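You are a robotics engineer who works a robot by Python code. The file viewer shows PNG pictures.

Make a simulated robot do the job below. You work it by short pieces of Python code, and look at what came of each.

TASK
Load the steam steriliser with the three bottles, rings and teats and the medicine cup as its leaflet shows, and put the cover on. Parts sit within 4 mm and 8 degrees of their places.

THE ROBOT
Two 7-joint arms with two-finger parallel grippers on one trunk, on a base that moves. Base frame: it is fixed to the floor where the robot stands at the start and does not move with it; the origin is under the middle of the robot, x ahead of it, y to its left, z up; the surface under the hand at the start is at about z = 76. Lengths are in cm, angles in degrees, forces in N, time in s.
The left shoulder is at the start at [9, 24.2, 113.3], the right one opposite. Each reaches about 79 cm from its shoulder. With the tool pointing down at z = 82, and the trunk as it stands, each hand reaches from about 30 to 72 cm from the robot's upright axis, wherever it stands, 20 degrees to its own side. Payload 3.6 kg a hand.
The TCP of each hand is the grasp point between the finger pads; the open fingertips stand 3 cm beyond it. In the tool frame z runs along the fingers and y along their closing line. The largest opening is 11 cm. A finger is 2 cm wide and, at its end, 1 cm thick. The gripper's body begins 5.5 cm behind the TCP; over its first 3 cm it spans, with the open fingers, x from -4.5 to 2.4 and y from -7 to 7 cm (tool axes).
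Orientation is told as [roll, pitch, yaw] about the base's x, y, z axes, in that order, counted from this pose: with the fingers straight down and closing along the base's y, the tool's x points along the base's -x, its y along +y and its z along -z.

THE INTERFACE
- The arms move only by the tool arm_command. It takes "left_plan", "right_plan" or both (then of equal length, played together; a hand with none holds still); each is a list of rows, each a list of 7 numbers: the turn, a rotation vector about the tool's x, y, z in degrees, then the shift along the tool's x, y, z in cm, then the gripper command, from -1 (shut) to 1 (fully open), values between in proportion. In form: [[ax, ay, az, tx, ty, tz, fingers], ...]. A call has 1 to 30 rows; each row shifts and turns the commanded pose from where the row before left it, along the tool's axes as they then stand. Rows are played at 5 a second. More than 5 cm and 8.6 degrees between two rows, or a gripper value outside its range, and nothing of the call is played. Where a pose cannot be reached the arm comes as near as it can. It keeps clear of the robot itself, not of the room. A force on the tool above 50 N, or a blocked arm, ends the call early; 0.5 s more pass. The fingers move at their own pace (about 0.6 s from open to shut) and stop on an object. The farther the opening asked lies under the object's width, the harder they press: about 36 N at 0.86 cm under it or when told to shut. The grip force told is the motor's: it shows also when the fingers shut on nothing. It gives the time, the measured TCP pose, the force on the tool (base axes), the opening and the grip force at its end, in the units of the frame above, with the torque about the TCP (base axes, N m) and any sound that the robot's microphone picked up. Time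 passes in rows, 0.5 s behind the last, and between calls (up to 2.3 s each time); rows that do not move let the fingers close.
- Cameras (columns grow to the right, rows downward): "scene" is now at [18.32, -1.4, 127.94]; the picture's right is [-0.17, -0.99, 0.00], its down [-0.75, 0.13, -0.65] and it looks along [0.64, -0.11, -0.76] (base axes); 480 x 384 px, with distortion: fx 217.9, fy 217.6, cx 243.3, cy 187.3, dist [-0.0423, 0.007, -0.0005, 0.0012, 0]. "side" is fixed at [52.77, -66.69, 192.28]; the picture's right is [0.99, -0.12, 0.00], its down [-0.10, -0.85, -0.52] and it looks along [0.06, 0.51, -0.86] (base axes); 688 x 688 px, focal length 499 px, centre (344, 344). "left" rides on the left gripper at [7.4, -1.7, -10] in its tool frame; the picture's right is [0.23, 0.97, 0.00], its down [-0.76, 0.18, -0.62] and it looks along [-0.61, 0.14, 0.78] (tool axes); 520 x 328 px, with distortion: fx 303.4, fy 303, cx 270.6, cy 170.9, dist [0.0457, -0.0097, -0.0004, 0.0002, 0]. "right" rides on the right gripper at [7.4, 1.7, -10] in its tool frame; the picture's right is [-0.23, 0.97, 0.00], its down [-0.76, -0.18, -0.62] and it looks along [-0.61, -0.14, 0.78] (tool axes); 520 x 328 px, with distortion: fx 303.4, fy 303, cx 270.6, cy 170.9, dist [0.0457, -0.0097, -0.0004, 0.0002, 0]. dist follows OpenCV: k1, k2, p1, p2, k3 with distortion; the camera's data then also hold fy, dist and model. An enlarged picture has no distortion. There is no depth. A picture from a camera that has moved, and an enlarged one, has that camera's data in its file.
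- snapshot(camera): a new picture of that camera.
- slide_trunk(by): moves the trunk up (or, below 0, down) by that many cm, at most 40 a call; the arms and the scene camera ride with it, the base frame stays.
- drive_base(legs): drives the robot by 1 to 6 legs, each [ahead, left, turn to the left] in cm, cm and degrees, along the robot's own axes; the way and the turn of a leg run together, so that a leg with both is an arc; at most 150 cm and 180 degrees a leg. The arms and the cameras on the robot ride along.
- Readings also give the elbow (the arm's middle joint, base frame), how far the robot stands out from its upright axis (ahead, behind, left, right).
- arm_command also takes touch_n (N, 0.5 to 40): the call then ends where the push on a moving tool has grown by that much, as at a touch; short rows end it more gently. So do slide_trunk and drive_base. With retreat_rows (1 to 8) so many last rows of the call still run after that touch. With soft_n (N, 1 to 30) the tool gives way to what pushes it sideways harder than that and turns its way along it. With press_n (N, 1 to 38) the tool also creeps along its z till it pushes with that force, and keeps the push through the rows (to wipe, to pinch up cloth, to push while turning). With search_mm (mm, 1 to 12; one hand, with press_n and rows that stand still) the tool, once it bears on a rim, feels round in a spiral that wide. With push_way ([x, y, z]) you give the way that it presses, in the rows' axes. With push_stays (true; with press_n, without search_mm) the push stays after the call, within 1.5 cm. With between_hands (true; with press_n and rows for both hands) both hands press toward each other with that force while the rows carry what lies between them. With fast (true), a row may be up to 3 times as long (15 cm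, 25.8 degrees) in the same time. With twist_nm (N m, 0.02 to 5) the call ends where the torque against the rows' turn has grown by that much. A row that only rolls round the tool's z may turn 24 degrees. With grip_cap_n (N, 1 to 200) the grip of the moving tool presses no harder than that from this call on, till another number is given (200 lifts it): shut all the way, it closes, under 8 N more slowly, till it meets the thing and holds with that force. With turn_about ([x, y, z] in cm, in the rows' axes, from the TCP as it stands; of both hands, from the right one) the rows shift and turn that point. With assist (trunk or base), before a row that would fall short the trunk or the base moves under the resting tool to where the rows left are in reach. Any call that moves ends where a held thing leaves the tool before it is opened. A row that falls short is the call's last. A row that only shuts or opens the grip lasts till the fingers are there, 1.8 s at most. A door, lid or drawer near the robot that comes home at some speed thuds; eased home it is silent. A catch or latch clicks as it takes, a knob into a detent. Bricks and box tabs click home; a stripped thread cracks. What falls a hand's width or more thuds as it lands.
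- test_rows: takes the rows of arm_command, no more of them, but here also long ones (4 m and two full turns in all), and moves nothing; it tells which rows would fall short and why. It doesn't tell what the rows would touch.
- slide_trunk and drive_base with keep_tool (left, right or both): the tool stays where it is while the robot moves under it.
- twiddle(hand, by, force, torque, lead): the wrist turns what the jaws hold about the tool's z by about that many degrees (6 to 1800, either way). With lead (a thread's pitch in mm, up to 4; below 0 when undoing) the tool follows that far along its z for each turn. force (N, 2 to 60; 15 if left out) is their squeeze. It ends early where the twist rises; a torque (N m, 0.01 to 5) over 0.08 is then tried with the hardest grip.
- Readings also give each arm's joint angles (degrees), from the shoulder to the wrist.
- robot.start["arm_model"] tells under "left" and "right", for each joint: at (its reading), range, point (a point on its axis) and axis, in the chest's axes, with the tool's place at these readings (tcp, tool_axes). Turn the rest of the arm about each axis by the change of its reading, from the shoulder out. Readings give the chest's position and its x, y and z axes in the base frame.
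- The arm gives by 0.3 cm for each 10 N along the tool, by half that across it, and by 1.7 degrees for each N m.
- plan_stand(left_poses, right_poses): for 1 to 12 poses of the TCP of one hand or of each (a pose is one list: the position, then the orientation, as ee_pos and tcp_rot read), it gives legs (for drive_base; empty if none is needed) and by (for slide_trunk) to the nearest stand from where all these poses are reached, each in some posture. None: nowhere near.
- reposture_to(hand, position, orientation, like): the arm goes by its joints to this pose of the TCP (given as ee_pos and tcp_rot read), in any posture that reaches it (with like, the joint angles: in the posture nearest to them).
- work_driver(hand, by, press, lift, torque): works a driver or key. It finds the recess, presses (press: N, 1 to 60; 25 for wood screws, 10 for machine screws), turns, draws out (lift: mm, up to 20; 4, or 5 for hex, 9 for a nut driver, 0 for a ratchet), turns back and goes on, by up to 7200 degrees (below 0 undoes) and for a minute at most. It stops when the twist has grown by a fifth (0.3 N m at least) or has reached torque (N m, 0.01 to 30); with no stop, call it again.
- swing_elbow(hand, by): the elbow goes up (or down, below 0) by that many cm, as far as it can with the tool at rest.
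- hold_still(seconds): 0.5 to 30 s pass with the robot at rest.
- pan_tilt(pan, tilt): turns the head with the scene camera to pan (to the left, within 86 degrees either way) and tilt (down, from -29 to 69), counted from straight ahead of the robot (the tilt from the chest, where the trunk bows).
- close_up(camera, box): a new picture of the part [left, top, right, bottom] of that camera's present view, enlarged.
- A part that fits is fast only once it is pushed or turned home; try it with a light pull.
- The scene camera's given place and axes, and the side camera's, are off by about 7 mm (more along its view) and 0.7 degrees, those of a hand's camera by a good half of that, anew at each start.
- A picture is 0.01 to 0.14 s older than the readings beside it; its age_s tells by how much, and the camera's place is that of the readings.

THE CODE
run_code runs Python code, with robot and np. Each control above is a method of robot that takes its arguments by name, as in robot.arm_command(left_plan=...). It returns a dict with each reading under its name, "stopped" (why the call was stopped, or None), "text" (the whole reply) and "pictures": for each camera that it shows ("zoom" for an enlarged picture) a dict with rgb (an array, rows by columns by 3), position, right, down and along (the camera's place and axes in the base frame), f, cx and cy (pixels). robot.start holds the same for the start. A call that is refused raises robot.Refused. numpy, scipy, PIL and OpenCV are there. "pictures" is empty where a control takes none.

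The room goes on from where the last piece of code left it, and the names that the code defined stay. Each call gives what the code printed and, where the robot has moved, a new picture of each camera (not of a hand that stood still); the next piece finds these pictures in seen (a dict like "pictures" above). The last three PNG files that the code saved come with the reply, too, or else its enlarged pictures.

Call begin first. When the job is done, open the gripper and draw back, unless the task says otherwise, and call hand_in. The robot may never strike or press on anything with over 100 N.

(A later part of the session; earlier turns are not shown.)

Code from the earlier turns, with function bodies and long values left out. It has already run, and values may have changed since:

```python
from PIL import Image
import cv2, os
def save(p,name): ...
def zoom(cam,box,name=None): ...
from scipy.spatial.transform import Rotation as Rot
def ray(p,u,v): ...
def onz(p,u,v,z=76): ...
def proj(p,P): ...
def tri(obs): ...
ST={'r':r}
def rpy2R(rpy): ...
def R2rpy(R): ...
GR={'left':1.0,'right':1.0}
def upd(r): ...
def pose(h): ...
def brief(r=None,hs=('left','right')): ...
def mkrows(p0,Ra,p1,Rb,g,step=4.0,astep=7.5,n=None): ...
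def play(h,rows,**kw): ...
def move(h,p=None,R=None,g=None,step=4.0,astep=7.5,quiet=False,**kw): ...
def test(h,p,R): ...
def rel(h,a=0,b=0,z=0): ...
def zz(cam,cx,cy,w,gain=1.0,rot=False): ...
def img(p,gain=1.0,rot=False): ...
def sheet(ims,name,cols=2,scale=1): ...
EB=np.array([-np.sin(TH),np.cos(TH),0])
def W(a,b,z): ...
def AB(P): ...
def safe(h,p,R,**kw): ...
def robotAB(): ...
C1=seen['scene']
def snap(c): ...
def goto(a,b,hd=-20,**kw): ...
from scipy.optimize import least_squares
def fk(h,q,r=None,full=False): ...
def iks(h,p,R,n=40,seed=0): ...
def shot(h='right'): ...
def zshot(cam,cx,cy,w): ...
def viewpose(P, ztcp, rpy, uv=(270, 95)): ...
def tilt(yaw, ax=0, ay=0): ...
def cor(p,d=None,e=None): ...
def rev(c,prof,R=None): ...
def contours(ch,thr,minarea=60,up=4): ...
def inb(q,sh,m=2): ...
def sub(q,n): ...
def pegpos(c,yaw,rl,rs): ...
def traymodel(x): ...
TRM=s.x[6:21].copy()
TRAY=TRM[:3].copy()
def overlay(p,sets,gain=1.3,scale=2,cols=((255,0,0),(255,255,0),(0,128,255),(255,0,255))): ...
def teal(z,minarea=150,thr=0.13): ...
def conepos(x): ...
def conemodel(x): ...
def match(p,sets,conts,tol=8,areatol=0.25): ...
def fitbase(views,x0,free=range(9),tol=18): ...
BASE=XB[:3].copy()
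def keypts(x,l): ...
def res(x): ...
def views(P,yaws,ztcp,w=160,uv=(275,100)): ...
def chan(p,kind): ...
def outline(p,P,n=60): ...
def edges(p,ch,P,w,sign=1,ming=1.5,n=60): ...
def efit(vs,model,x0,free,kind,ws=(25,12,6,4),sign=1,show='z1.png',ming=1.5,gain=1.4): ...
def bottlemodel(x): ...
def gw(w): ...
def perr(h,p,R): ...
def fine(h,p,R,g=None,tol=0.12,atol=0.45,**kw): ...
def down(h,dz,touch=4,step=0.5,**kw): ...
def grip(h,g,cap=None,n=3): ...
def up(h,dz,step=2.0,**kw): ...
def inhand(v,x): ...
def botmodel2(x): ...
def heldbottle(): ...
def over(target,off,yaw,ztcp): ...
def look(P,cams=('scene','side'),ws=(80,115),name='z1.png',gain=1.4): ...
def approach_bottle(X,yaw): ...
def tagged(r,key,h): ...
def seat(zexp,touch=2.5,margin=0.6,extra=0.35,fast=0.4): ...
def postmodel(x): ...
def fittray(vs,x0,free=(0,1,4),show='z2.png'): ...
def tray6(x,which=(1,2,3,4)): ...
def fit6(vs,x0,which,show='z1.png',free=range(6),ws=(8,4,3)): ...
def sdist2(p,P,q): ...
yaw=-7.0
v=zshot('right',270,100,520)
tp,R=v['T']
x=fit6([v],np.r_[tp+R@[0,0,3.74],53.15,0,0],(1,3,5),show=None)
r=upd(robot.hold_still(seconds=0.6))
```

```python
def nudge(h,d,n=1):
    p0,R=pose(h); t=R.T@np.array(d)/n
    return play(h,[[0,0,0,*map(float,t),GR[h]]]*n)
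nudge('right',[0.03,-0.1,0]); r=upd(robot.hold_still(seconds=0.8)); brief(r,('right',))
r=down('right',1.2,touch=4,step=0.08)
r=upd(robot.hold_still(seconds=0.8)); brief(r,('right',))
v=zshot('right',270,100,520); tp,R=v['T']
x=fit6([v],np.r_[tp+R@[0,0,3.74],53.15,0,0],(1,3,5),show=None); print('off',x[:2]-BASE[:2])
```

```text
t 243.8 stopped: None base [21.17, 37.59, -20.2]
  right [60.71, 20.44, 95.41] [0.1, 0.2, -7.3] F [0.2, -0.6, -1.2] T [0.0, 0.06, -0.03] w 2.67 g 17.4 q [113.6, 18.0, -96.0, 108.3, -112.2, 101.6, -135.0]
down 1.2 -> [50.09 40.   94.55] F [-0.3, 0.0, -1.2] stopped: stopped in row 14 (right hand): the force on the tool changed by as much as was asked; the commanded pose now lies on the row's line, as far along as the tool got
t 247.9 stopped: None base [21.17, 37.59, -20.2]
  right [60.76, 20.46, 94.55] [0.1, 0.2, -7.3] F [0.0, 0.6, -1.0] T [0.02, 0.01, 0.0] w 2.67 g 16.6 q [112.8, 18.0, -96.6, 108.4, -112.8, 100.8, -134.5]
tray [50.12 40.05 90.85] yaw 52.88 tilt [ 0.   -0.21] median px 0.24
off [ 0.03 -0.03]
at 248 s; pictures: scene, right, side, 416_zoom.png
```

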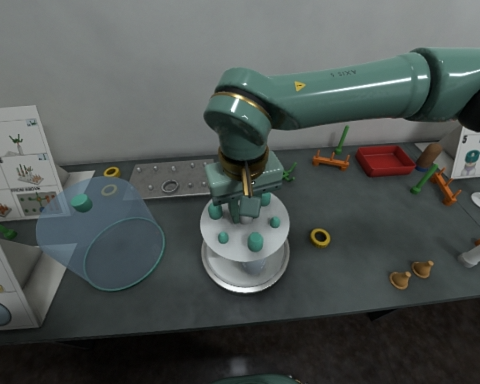

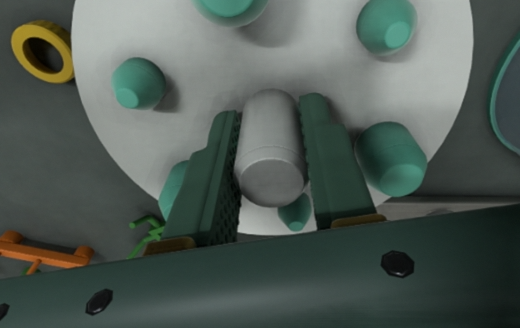

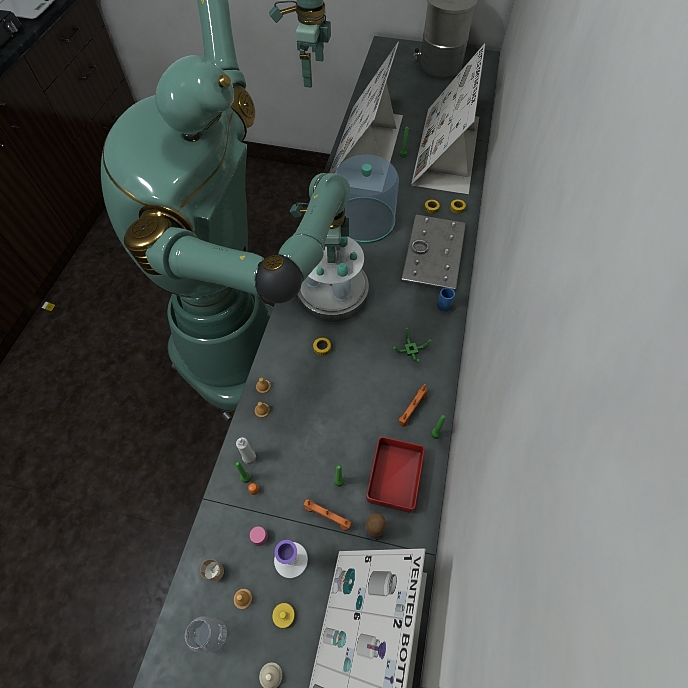

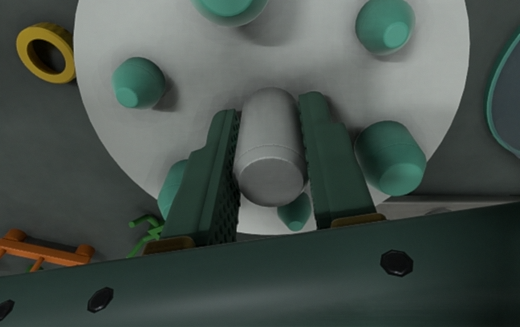

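```python
r=play('right',[[0,0,0,0,0,0.1,-1]]*3+[[0,0,0,0,0,0,-1]]*3); brief(r,('right',))
play('right',[[0,0,0,0,0,-0.1,-1]]*2)
grip('right',gw(4.6),n=3); up('right',7,step=1.5); up('right',6,step=3)
move('right',g=1,quiet=True)
TP=BASE.copy(); TP[2]=90.85
VT2=views(TP,[-10,-80],110,w=340)
XT=fit6(VT2,np.r_[TP,53,0,0],range(6),show='z1.png')
RG1=W(51,21.3,77)
VR=views(RG1,[-80,-20],98,w=130)
sheet([img(v,1.3) for v in VR],'z2.png',scale=1.5)
```

```text
t 249.1 stopped: None base [21.17, 37.59, -20.2]
  right [60.72, 20.49, 94.54] [0.3, 0.1, -7.1] F [-0.4, -0.8, 6.6] T [-0.01, 0.1, 0.02] w 2.67 g 17.3 q [112.8, 18.0, -96.6, 108.5, -112.8, 100.6, -134.6]
  >> right joints allow a turn about the tool's z of: [330.0, -40.0]
grip w 4.54 force 0.0 F [-0.4, -1.2, 0.3] None
t 252.2 stopped: None base [21.17, 37.59, -20.2]
  right [60.7, 20.5, 101.68] [0.3, 0.1, -7.1] F [-1.1, -0.2, -0.4] T [0.0, -0.01, -0.02] w 4.54 g 0.0 q [120.7, 18.0, -92.7, 105.9, -106.4, 106.7, -139.7]
  >> right joints allow a turn about the tool's z of: [340.0, -30.0]
t 253.0 stopped: None base [21.17, 37.59, -20.2]
  right [60.55, 20.37, 107.38] [0.3, 0.2, -7.1] F [0.8, -0.4, 0.1] T [0.0, 0.01, 0.02] w 4.54 g 0.1 q [127.7, 17.7, -90.3, 101.6, -101.7, 112.4, -145.4]
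  >> right joints allow a turn about the tool's z of: [340.0, -20.0]
view -10 [ 43.83  39.92 110.22]
view -80 [ 47.59  46.13 110.01]
tray [50.1  39.97 90.98] yaw 53.15 tilt [-0.05 -0.08] median px 0.25
view -80 [48.31 27.99 97.9 ]
view -20 [43.81 22.51 98.07]
at 263 s; pictures: scene, right, side, z1.png, z2.png
```

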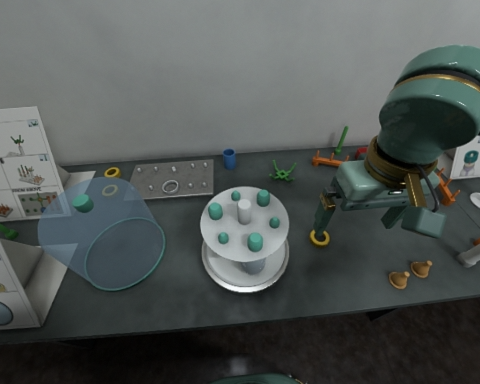

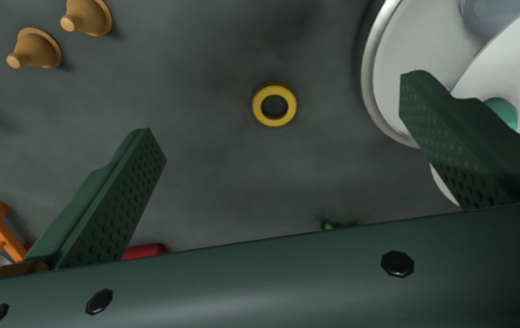

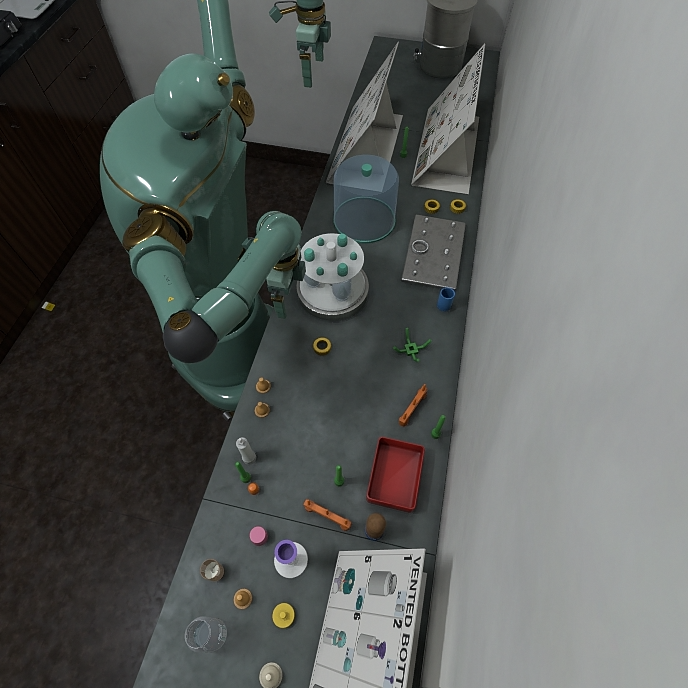

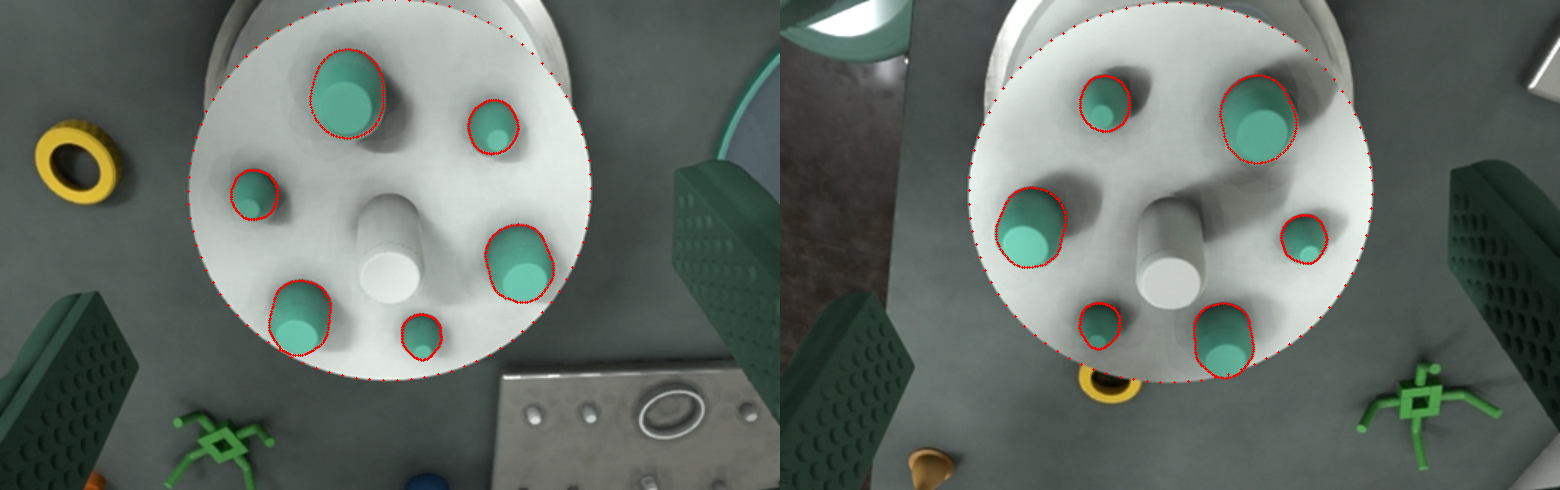

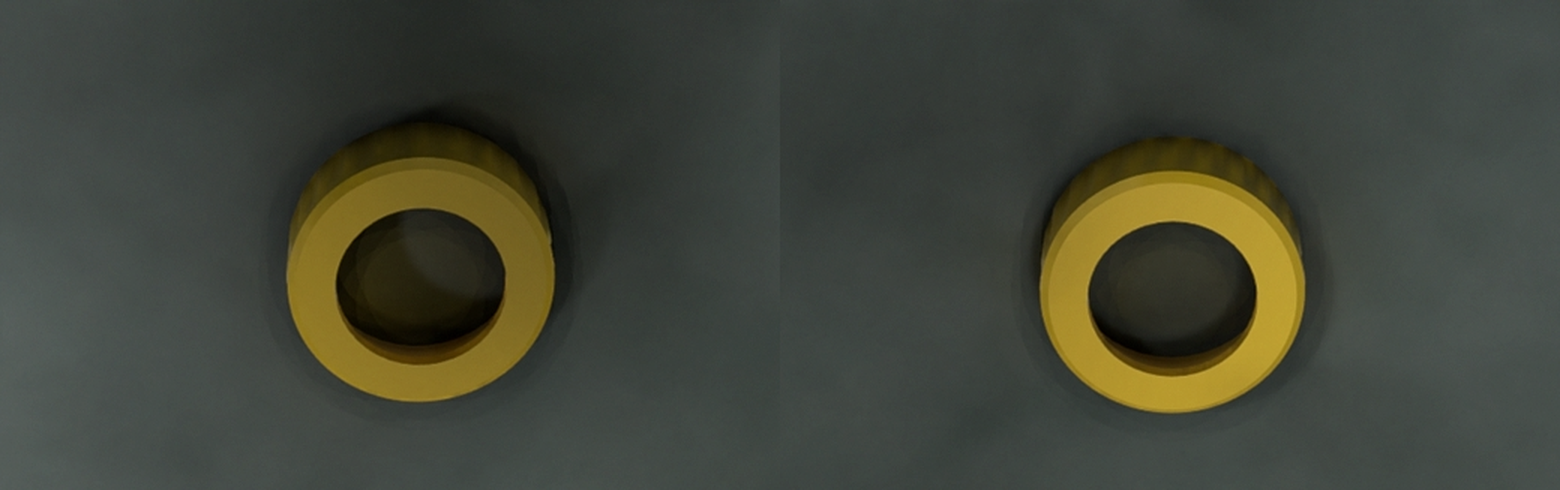

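```python
ZT=75.92
def ringmodel(x): return [rev(x[:3],[(x[3],0),(x[3],x[4]-0.15),(x[3]-0.15,x[4])])]
xr=efit(VR,ringmodel,np.r_[W(51,21.3,ZT),2.35,1.6],[0,1],'yellow',ws=(30,15),show=None)
xr=efit(VR,ringmodel,xr,[0,1,3,4],'yellow',ws=(10,5,4))
def holemodel(x): return [rev(x[:3],[(x[3],0)])]
xh=efit(VR,holemodel,np.r_[xr[:2],ZT+xr[4],1.45],[0,1,2,3],'bright',ws=(6,4,3),sign=-1,show='z2.png')
XR=xr.copy()
TC=np.r_[(XT[:2]+BASE[:2])/2,90.92]
PEGS=pegpos(TC,53.15,5.8,5.8)
for k,p in enumerate(PEGS): print(k,AB(p),53.15+60*k)
```

```text
fit [51.78 21.04 75.92] [2.35 1.6 ] median px 1.63 n 120
fit [51.72 21.09 75.92] [2.34 1.94] median px 1.36 n 120
fit [51.61 21.16 77.91] [1.5] median px 0.52 n 120
0 [51.77 45.57 90.92] 53.15
1 [46.12 44.25 90.92] 113.15
2 [44.44 38.7  90.92] 173.15
3 [48.4  34.47 90.92] 233.15
4 [54.05 35.79 90.92] 293.15
5 [55.73 41.34 90.92] 353.15
at 263 s; pictures: z1.png, z2.png
```

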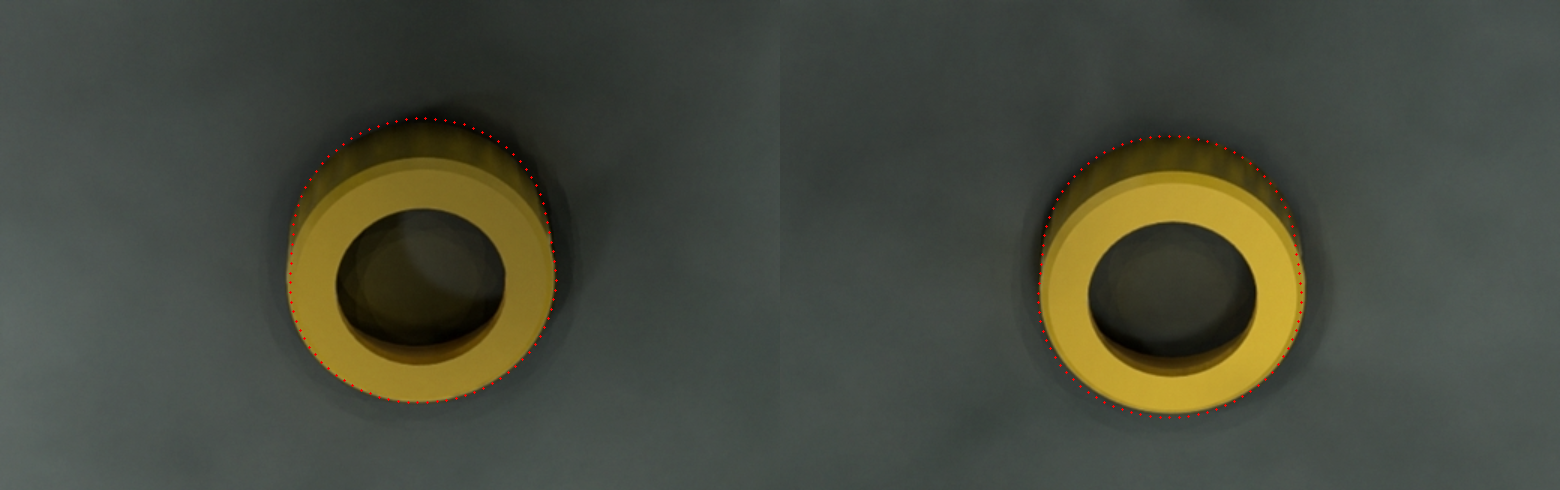

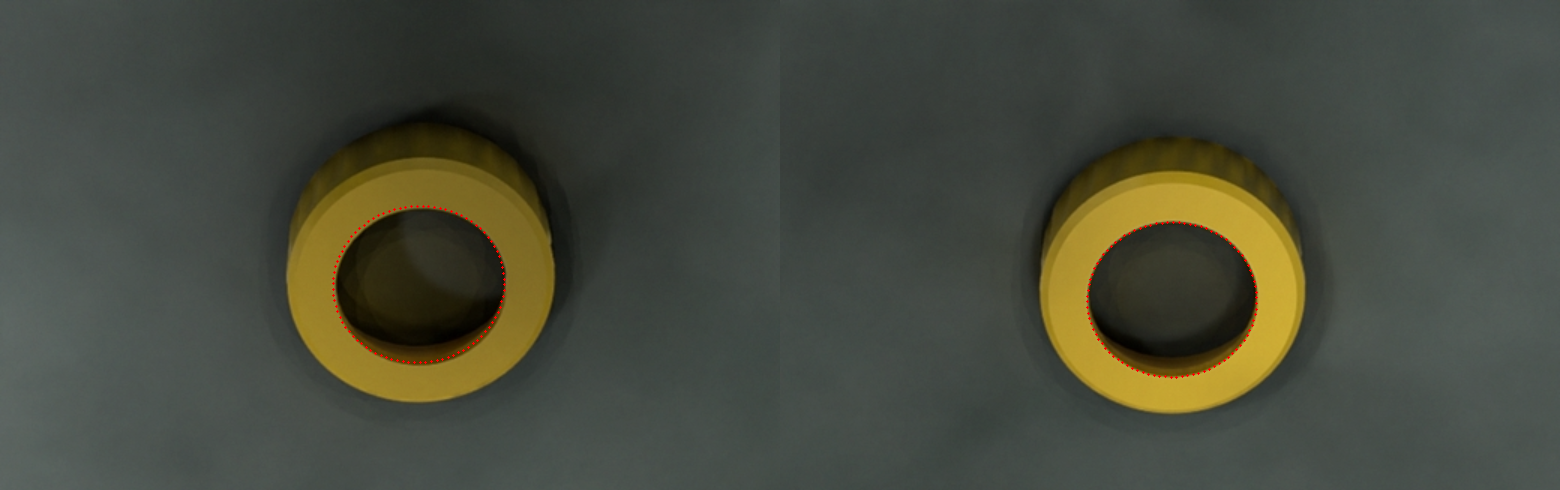

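```python
XR[4]=1.85
def approach_ring(X,yaw,zs=92):
    safe('right',[X[0],X[1],zs],[0,0,yaw],g=gw(6.4),step=3,quiet=True)
    fine('right',[X[0],X[1],83],[0,0,yaw],step=2)
    v=zshot('right',270,90,260); x=efit([v],ringmodel,np.r_[X[:3],XR[3:]],[0,1],'yellow',ws=(14,6,4),show=None); o=inhand(v,x); print('in tool',o)
    if np.hypot(o[0],o[1])>0.1: play('right',[[0,0,0,float(o[0]),float(o[1]),0,GR['right']]])
    r=down('right',pose('right')[0][2]-79.3,touch=3,step=0.3)
    upd(robot.hold_still(seconds=0.5))
    v=zshot('right',270,100,260); x=efit([v],ringmodel,x,[0,1],'yellow',ws=(14,6,4)); print('in tool',inhand(v,x))
approach_ring(np.r_[(xr[:2]+xh[:2])/2,ZT],-10,zs=96)
```

```text
at [51.59 21.03 83.07] [0.4, -0.1, -9.7] err [ 0.1   0.06 -0.07] [-0.38  0.17 -0.3 ] w 6.44
fit [51.64 21.   75.92] [2.34 1.85] median px 0.66 n 60
in tool [-0.04 -0.18  7.2 ]
down 3.700000000000003 -> [51.7  21.05 79.41] F [-0.7, -0.2, 0.4] stopped: None
fit [51.67 21.09 75.92] [2.34 1.85] median px 0.8 n 60
in tool [ 0.07 -0.08  3.57]
at 274 s; pictures: scene, right, side, z1.png
```

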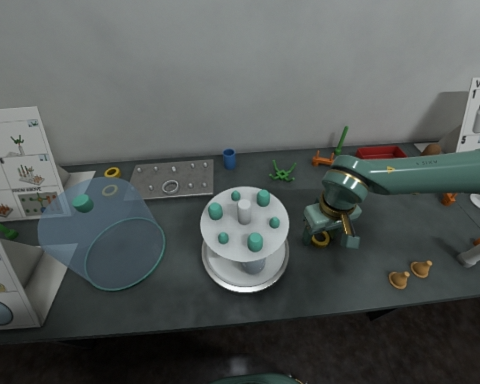

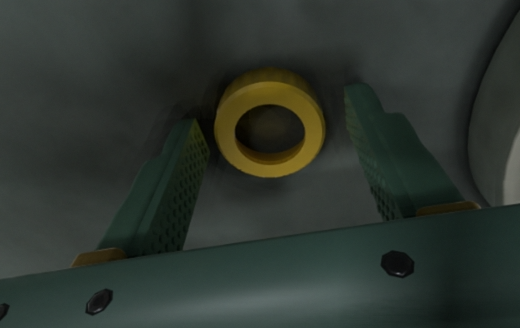

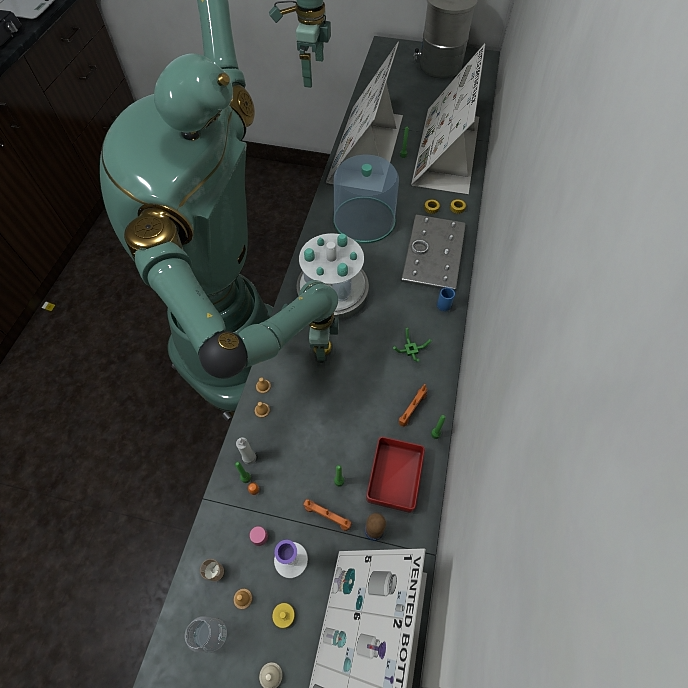

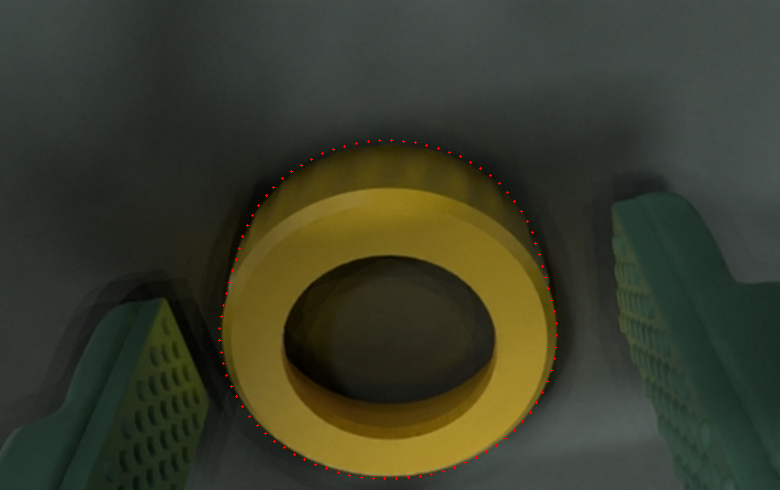

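```python
grip('right',-1,cap=12,n=3)
up('right',3,step=1.0); up('right',21,step=2.5)
upd(robot.hold_still(seconds=0.5))
def ring6(x):
    R=Rot.from_rotvec(np.radians([x[3],x[4],0])).as_matrix()
    return [rev(x[:3],[(2.33,0),(2.33,1.7),(2.18,1.85)],R)]
def heldring(show='z1.png'):
    v=zshot('right',270,105,240); tp,R=v['T']
    x=efit([v],ring6,np.r_[tp+[0,0,-3.5],0,0],[0,1,2],'yellow',ws=(14,6,4),show=show)
    o=inhand(v,x); print('ring in tool',o)
    xh=efit([v],holemodel,np.r_[x[:2],x[2]+1.85,1.48],[0,1,2],'bright',ws=(6,4,3),sign=0,show=None); print('hole in tool',inhand(v,xh))
    return o
o=heldring()
def align(k,off,which,show='z2.png'):
    v=zshot('right',270,100,520); tp,R=v['T']
    x=fit6([v],np.r_[TC,53.15,0,0],which,show=show,free=[0,1])
    pk=pegpos(x[:3],53.15,5.8,5.8)[k] if k is not None else x[:3]
    d=pk-(tp+R@off); print('target - part (base xy)',d[:2],'height',-d[2]); return d
yaw=-7
safe('right',over(PEGS[2],o,yaw,103.4),[0,0,yaw],step=3,quiet=True)
fine('right',over(PEGS[2],o,yaw,98.3),[0,0,yaw],step=2)
d=align(2,o,(1,3,5))
```

```text
grip w 4.64 force 9.8 F [0.0, -0.3, -0.8] None
t 277.3 stopped: None base [21.17, 37.59, -20.2]
  right [55.66, 2.19, 82.37] [0.4, -0.1, -9.7] F [0.1, -0.3, -1.5] T [-0.03, -0.01, -0.01] w 4.64 g 10.0 q [102.1, 49.2, -109.5, 116.8, -124.2, 85.9, -146.1]
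  >> right joints allow a turn about the tool's z of: [350.0, -30.0]
t 279.7 stopped: None base [21.17, 37.59, -20.2]
  right [55.72, 2.12, 103.39] [0.4, 0.0, -9.7] F [1.0, -0.7, -0.2] T [-0.04, 0.0, 0.01] w 4.64 g 10.0 q [128.3, 50.1, -100.3, 116.3, -107.0, 111.3, -161.5]
  >> right joints allow a turn about the tool's z of: [360.0, -10.0]
fit [51.52 21.18 99.84] [0. 0.] median px 0.59 n 60
ring in tool [-0.04  0.01  3.63]
fit [ 51.39  21.19 101.83] [1.48] median px 0.01 n 60
hole in tool [0.09 0.05 1.64]
at [44.26 38.63 98.33] [-0.2, 0.0, -6.9] err [ 0.16  0.   -0.03] [ 0.2  -0.02 -0.1 ] w 4.64
tray [50.02 40.13 90.92] yaw 53.15 tilt [0. 0.] median px 0.49
target - part (base xy) [-0.01  0.03] height 3.6199997940789217
at 286 s; pictures: scene, right, side, z1.png, z2.png
```

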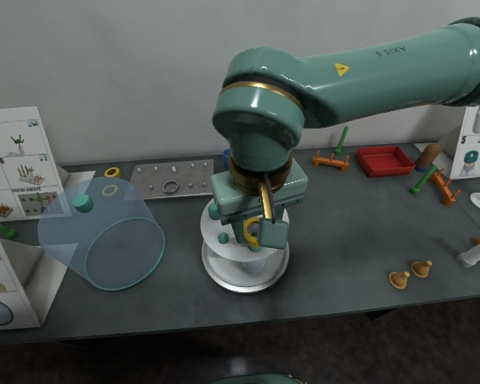

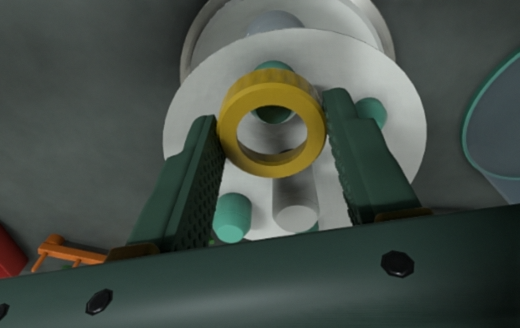

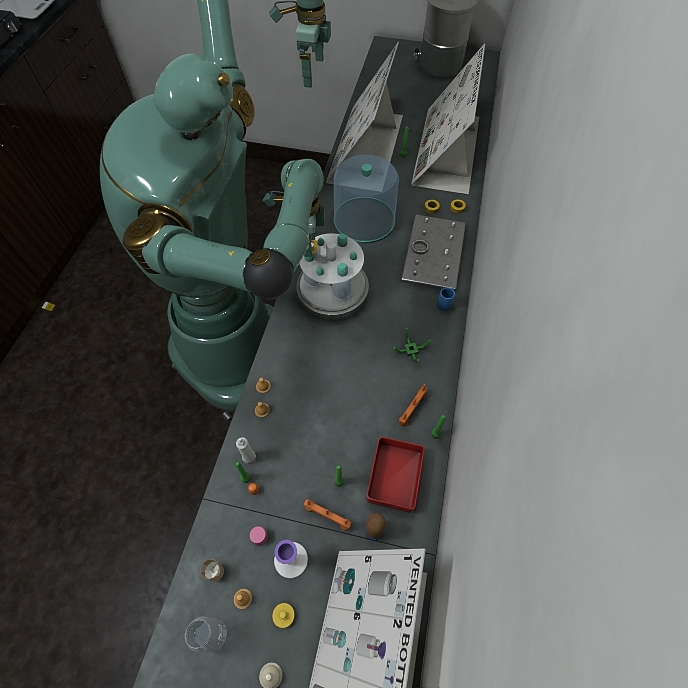

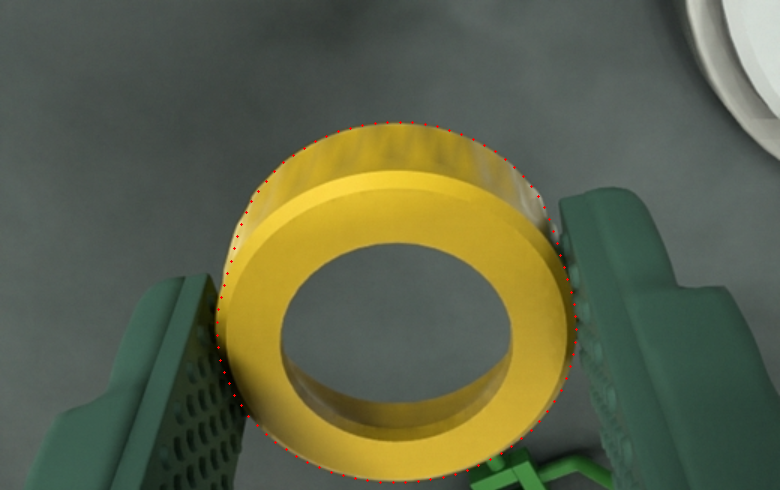

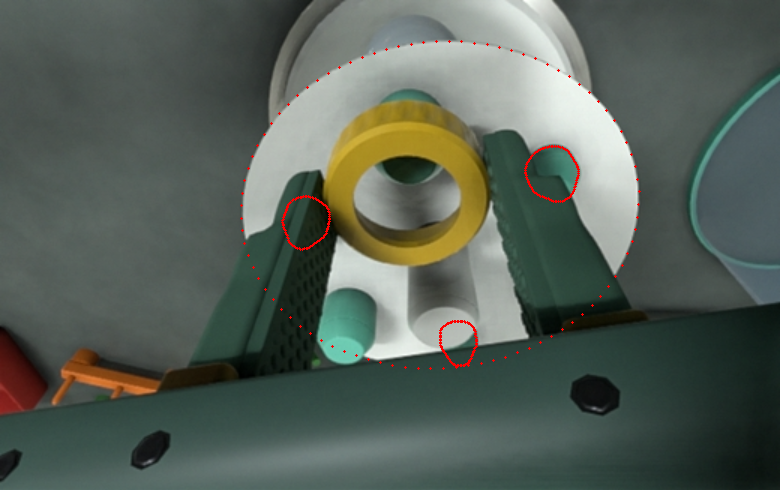

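```python
r=down('right',3.5,touch=2.5,step=0.2)
r=upd(robot.hold_still(seconds=0.6)); brief(r,('right',))
v=zshot('right',270,100,520); tp,R=v['T']
x=fit6([v],np.r_[TC,53.15,0,0],(0,4),show='z1.png',free=[0,1,2]); print('gap',(tp+R@o)[2]-x[2])
```

```text
down 3.5 -> [44.49 38.65 94.77] F [0.8, -0.2, 0.2] stopped: None
t 290.1 stopped: None base [21.17, 37.59, -20.2]
  right [55.03, 21.1, 94.79] [-0.2, 0.0, -6.9] F [-0.2, 0.1, -0.1] T [-0.05, -0.01, -0.03] w 4.64 g 10.3 q [114.3, 20.5, -96.8, 121.5, -112.1, 98.8, -123.7]
tray [50.04 40.07 90.97] yaw 53.15 tilt [0. 0.] median px 0.27
gap 0.333608241466095
at 290 s; pictures: scene, right, side, z1.png
```

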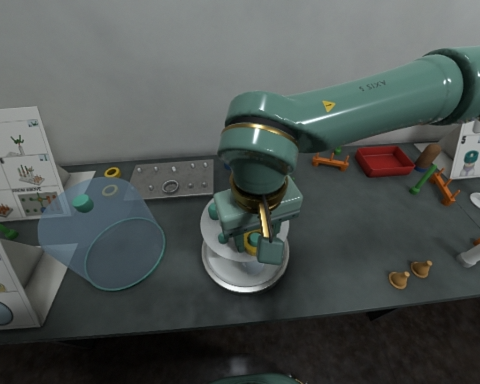

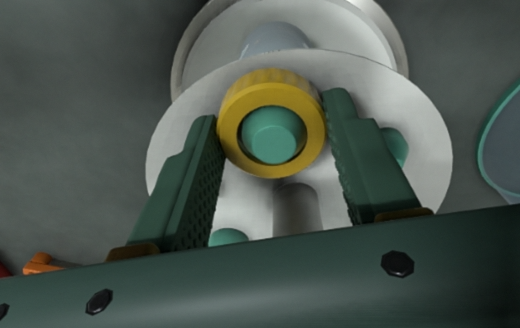

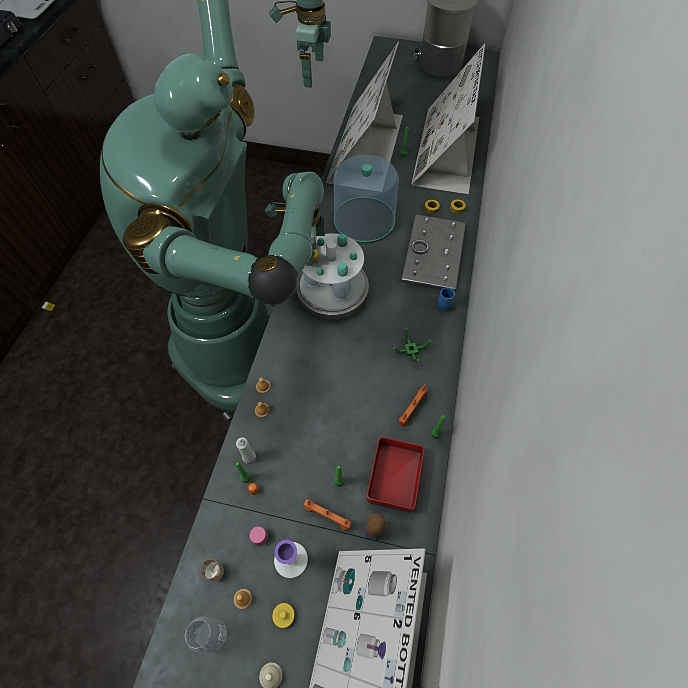

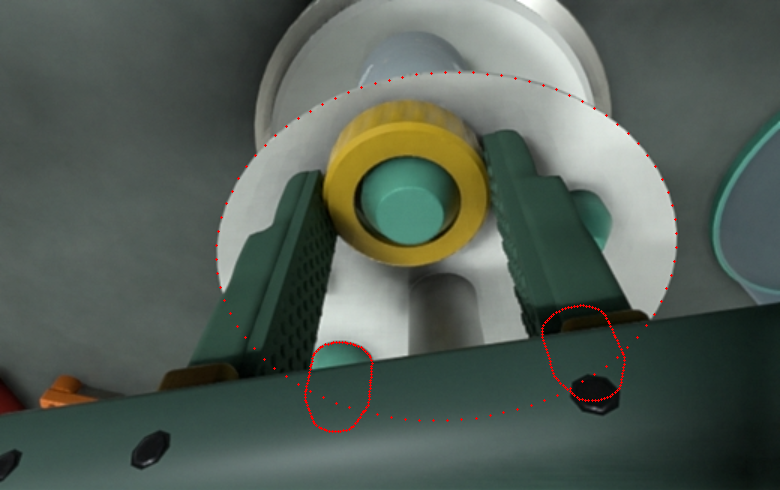

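```python
r=down('right',0.4,touch=2,step=0.05)
grip('right',gw(5.7),n=3); up('right',5,step=1.0); up('right',9,step=3)
_=look(TC,name='z2.png')
print(AB(ST['r']['left_ee_pos']),ST['r']['stands out'],ST['r']['trunk travel left (down, up)'],ST['r']['chest position'])
for yw in (-20,-110):
  for pt in (0,-15):
    rp=R2rpy(Rot.from_rotvec(np.radians(pt)*EB).as_matrix()@rpy2R([0,0,yw]))
    t=robot.plan_stand(right_poses=[list(map(float,W(*p)))+list(map(float,rp)) for p in [(73,79.5,79.3),(81,81.5,79.3),(81,81.5,104)]])['text']; print(yw,pt,t)
```

```text
down 0.4 -> [44.32 38.57 94.56] F [0.5, -0.5, 0.7] stopped: None
grip w 5.74 force 0.0 F [0.0, 0.1, -1.4] None
t 294.3 stopped: None base [21.17, 37.59, -20.2]
  right [54.82, 21.13, 99.46] [-0.2, 0.0, -6.9] F [-0.2, 0.1, -0.1] T [-0.03, 0.03, -0.01] w 5.74 g 0.0 q [119.4, 20.9, -92.9, 120.1, -106.6, 102.6, -127.1]
  >> right joints allow a turn about the tool's z of: [330.0, -40.0]
t 295.3 stopped: None base [21.17, 37.59, -20.2]
  right [54.9, 20.91, 108.33] [-0.1, 0.1, -6.7] F [0.7, 1.0, 0.2] T [-0.05, -0.01, 0.0] w 5.74 g 0.1 q [129.7, 21.1, -87.2, 113.5, -97.8, 111.3, -136.1]
  >> right joints allow a turn about the tool's z of: [330.0, -30.0]
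[ 36.69  78.43 119.88] [44.4, 31.2, 51.2, 38.1] [-23.0, 53.3] [28.4, 34.81, 111.92]
-20 0 legs: [[15.0, 45.0, 0.0], [0.0, 0.0, 15.0]]
by: 0.0
-20 -15 legs: [[15.0, 37.5, 0.0], [0.0, 0.0, 15.0]]
by: 0.0
-110 0 legs: [[15.0, 45.0, 0.0], [0.0, 0.0, 15.0]]
by: 0.0
-110 -15 legs: [[15.0, 37.5, 0.0], [0.0, 0.0, 15.0]]
by: 0.0
at 295 s; pictures: scene, right, side, z2.png
```

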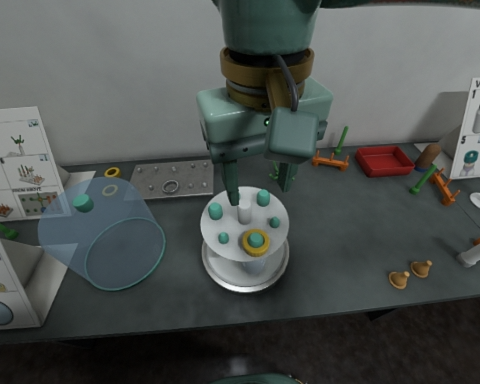

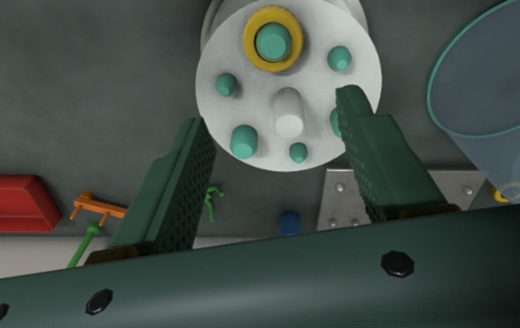

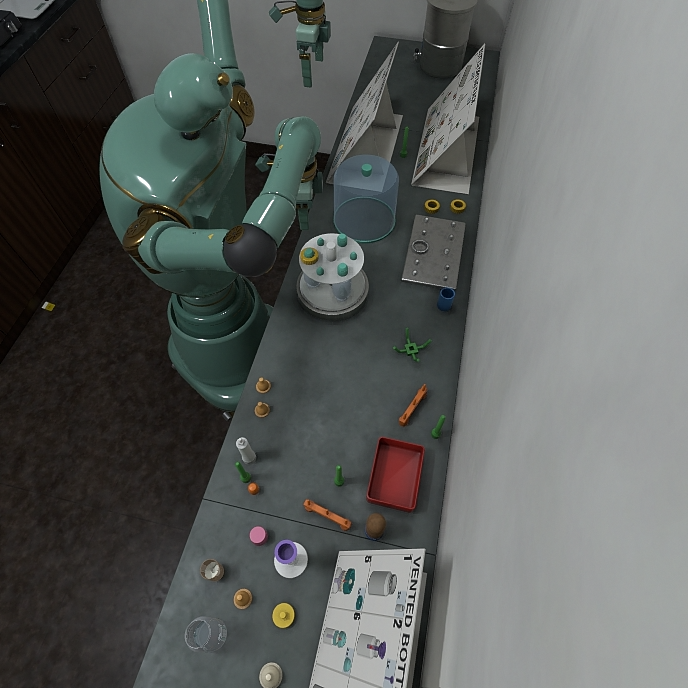

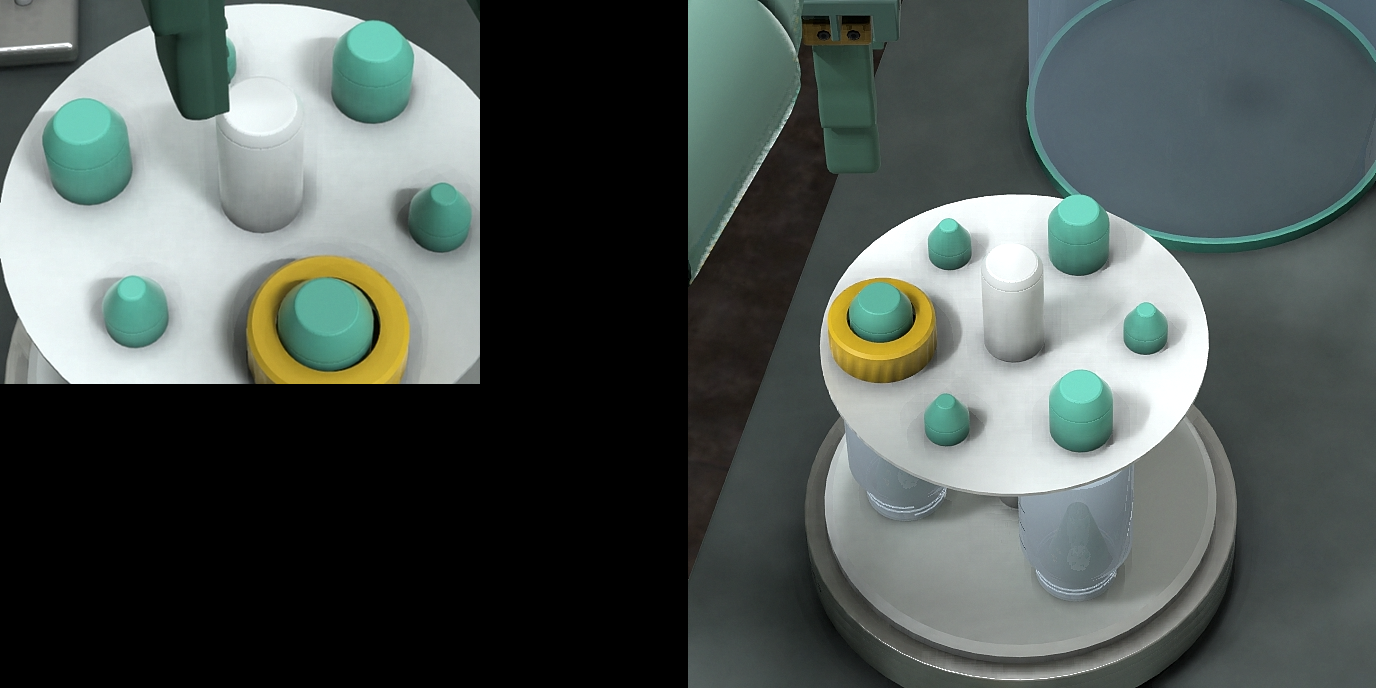

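```python
safe('right',W(47,36,109),[0,0,-20],g=1,quiet=True)
r=upd(robot.slide_trunk(by=7))
goto(5,72)
r=upd(robot.pan_tilt(pan=10,tilt=50))
C3=shot('scene'); Image.fromarray(img(C3,2.5)).resize((960,768)).save('z1.png')
brief(); print(AB(pose('right')[0]),AB(pose('left')[0]),AB(ST['r']['right_elbow']))
```

```text
drive [-2.1 29.4  0.2] -> (array([ 4.67, 71.9 ]), -19.8) None
t 301.6 stopped: None base [28.97, 65.94, -19.8]
  left [69.26, 89.88, 126.87] [-0.1, -0.4, -19.7] F [-0.2, 0.3, -0.4] T [0.01, 0.0, 0.03] w 11.02 g 0.0 q [28.6, 146.7, 0.0, 114.7, -65.4, 107.7, 159.1]
  right [64.55, 46.59, 115.99] [-0.1, -0.1, -20.4] F [0.1, 0.2, 0.0] T [0.03, -0.02, 0.01] w 10.99 g 0.0 q [129.2, 24.0, -94.3, 105.9, -96.5, 110.4, -134.3]
[ 44.72  65.86 115.99] [ 34.34 108.15 126.87] [ 37.93  37.8  133.35]
at 302 s; pictures: scene, right, left, side, z1.png
```

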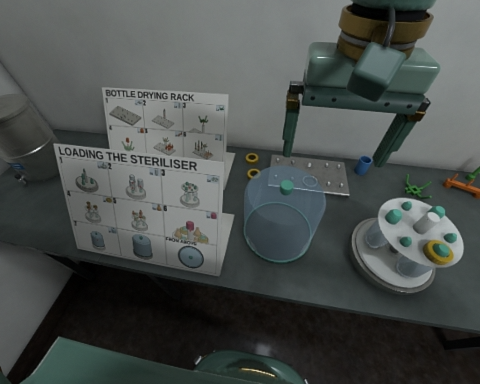

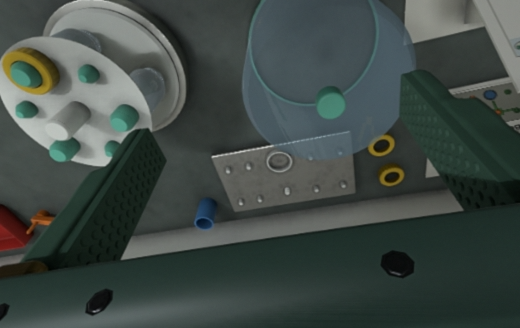

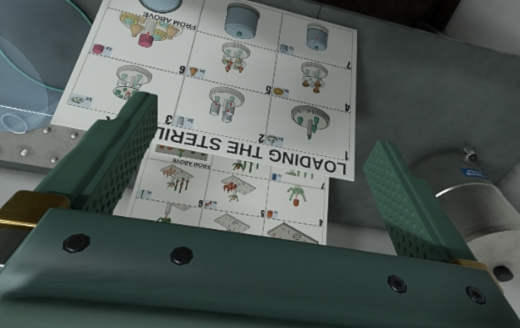

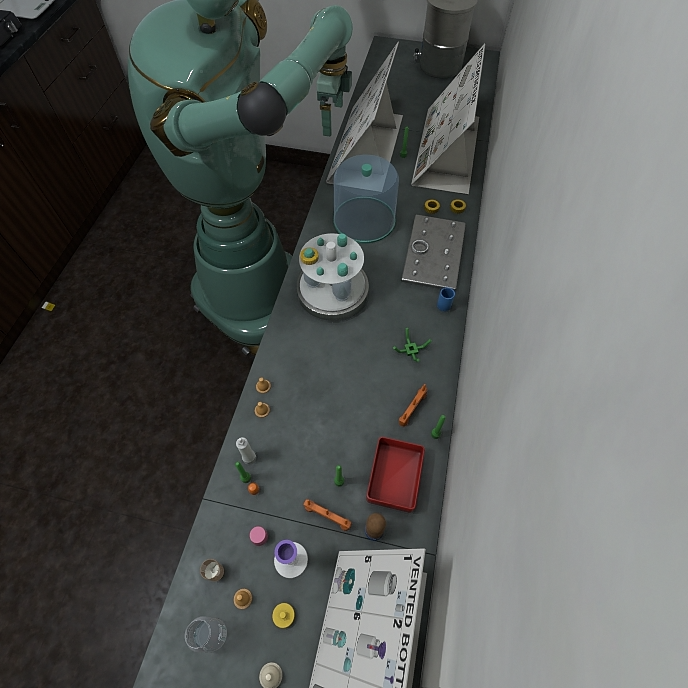

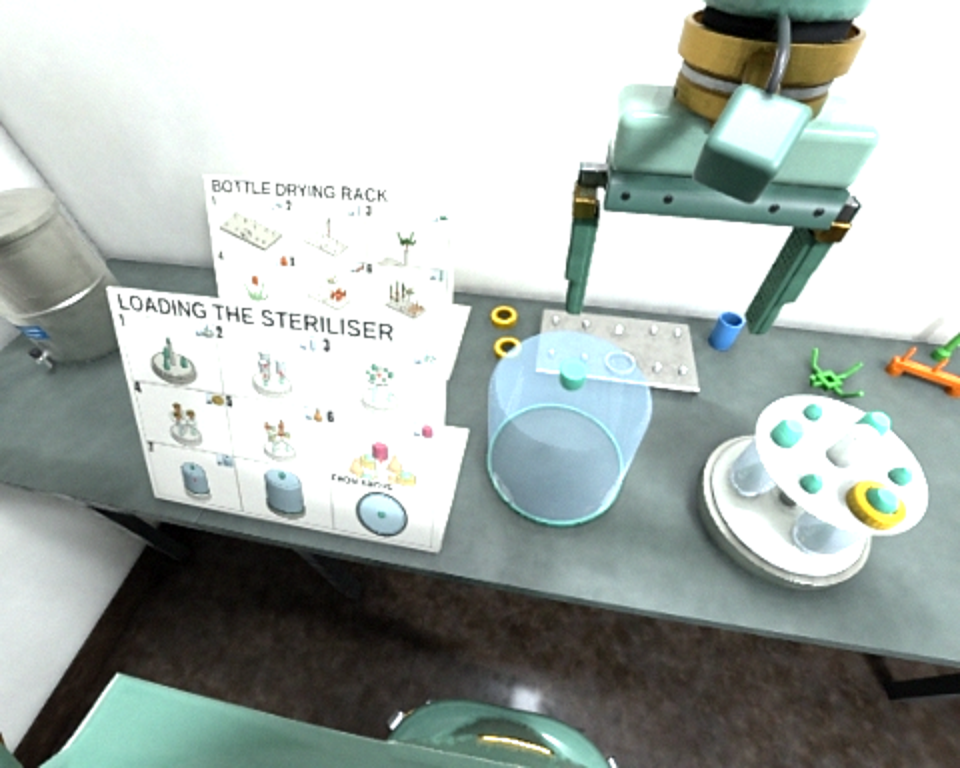

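```python
print('leg foot',AB(onz(C3,176,298,0)),AB(onz(C1,160,360,0)),'leg2',AB(onz(C3,91,280,0)))
print('edge',AB(onz(C3,200,283,76)),AB(onz(C3,400,319,76)))
print('base front',AB(onz(C3,250,351,20)))
VK=[]
for tp,yw in [((58,76,114),-20),((58,62,114),10)]:
    safe('right',W(*tp),[0,0,yw],quiet=True); upd(robot.hold_still(seconds=0.5))
    p=shot(); u,v=proj(cor(p),W(77,84,84))[0]; VK.append(zshot('right',u,v,260)); print(AB(ST['r']['right_elbow']))
sheet([img(v,1.3) for v in VK],'z1.png',scale=1.5)
```

```text
leg foot [ 43.39 115.97   0.  ] [ 42.9  117.16   0.  ] leg2 [ 42.99 170.07   0.  ]
edge [34.93 86.92 76.  ] [34.83 39.08 76.  ]
base front [25.73 71.43 20.  ]
[ 40.66  52.78 130.58]
NOT MOVED: right hand would fall short: row 3, 4 (row 3: joint 7 at its end (1 is at the shoulder); short by 3.1 cm and 7.0 degrees; another posture of the arm reaches the last pose; with assist the robot looks for a place from which the rows are in reach)
Traceback (most recent call last):
  File "code51", line 7, in <module>
    safe('right',W(*tp),[0,0,yw],quiet=True); upd(robot.hold_still(seconds=0.5))
    ~~~~^^^^^^^^^^^^^^^^^^^^^^^^^^^^^^^^^^^^
  File "code9", line 11, in safe
    print('NOT MOVED:',t); raise RuntimeError('unreachable')
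                           ^^^^^^^^^^^^^^^^^^^^^^^^^^^^^^^^^
RuntimeError: unreachable
at 303 s; pictures: scene, right, side, 504_zoom.png
```

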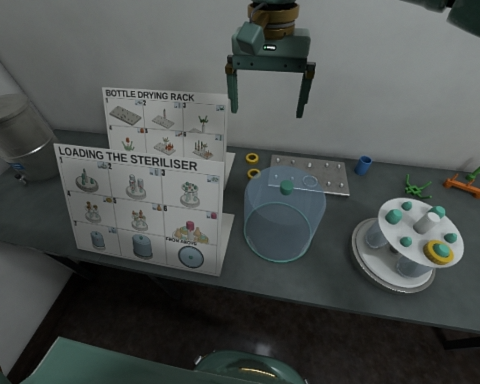

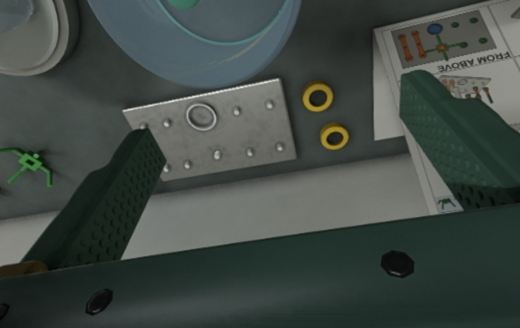

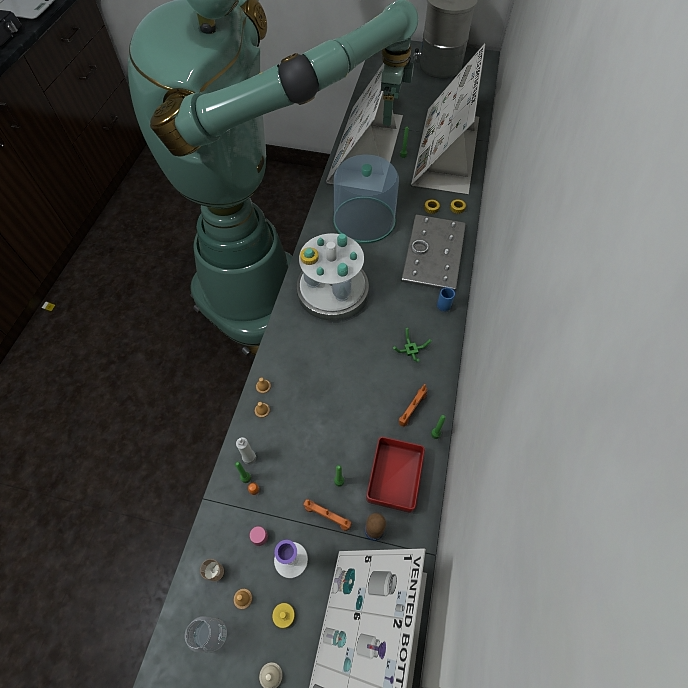

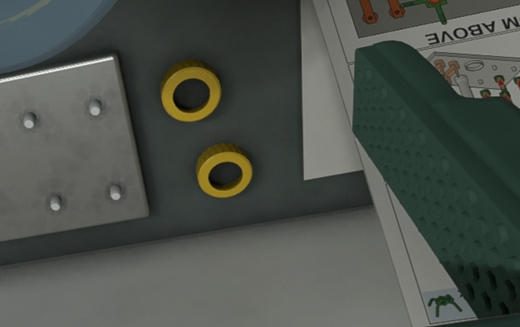

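```python
safe('right',W(52,52,116),[0,0,-35],quiet=True)
goto(10,80,hd=15)
print(AB(pose('right')[0]),ST['r']['right_tcp_rot'],AB(pose('left')[0]),AB(ST['r']['right_elbow']))
for tp,yw in [((62,82,113),-20),((62,68,113),5)]:
    t=test('right',W(*tp),[0,0,yw])
    if not t.startswith('every'): print(t); continue
    safe('right',W(*tp),[0,0,yw],quiet=True); upd(robot.hold_still(seconds=0.5))
    p=shot(); VK.append(zshot('right',300,105,330)); print(AB(ST['r']['right_elbow']))
sheet([img(v,1.3) for v in VK],'z1.png',scale=1.5)
```

```text
drive [ 5.4  8.1 34.8] -> (array([ 7.28, 81.56]), 15.1) None
[ 57.44  91.82 116.06] [0.3, 0.3, -0.1] [ 10.91 127.94 126.95] [ 55.32  62.93 132.36]
[ 54.69  53.7  129.  ]
right hand would fall short: row 4 (row 4: joint 1, 3, 7 at its end (1 is at the shoulder); short by 2.3 cm and 4.0 degrees; another posture of the arm reaches the last pose; with assist the robot looks for a place from which the rows are in reach)
at 309 s; pictures: scene, right, left, side, z1.png
```

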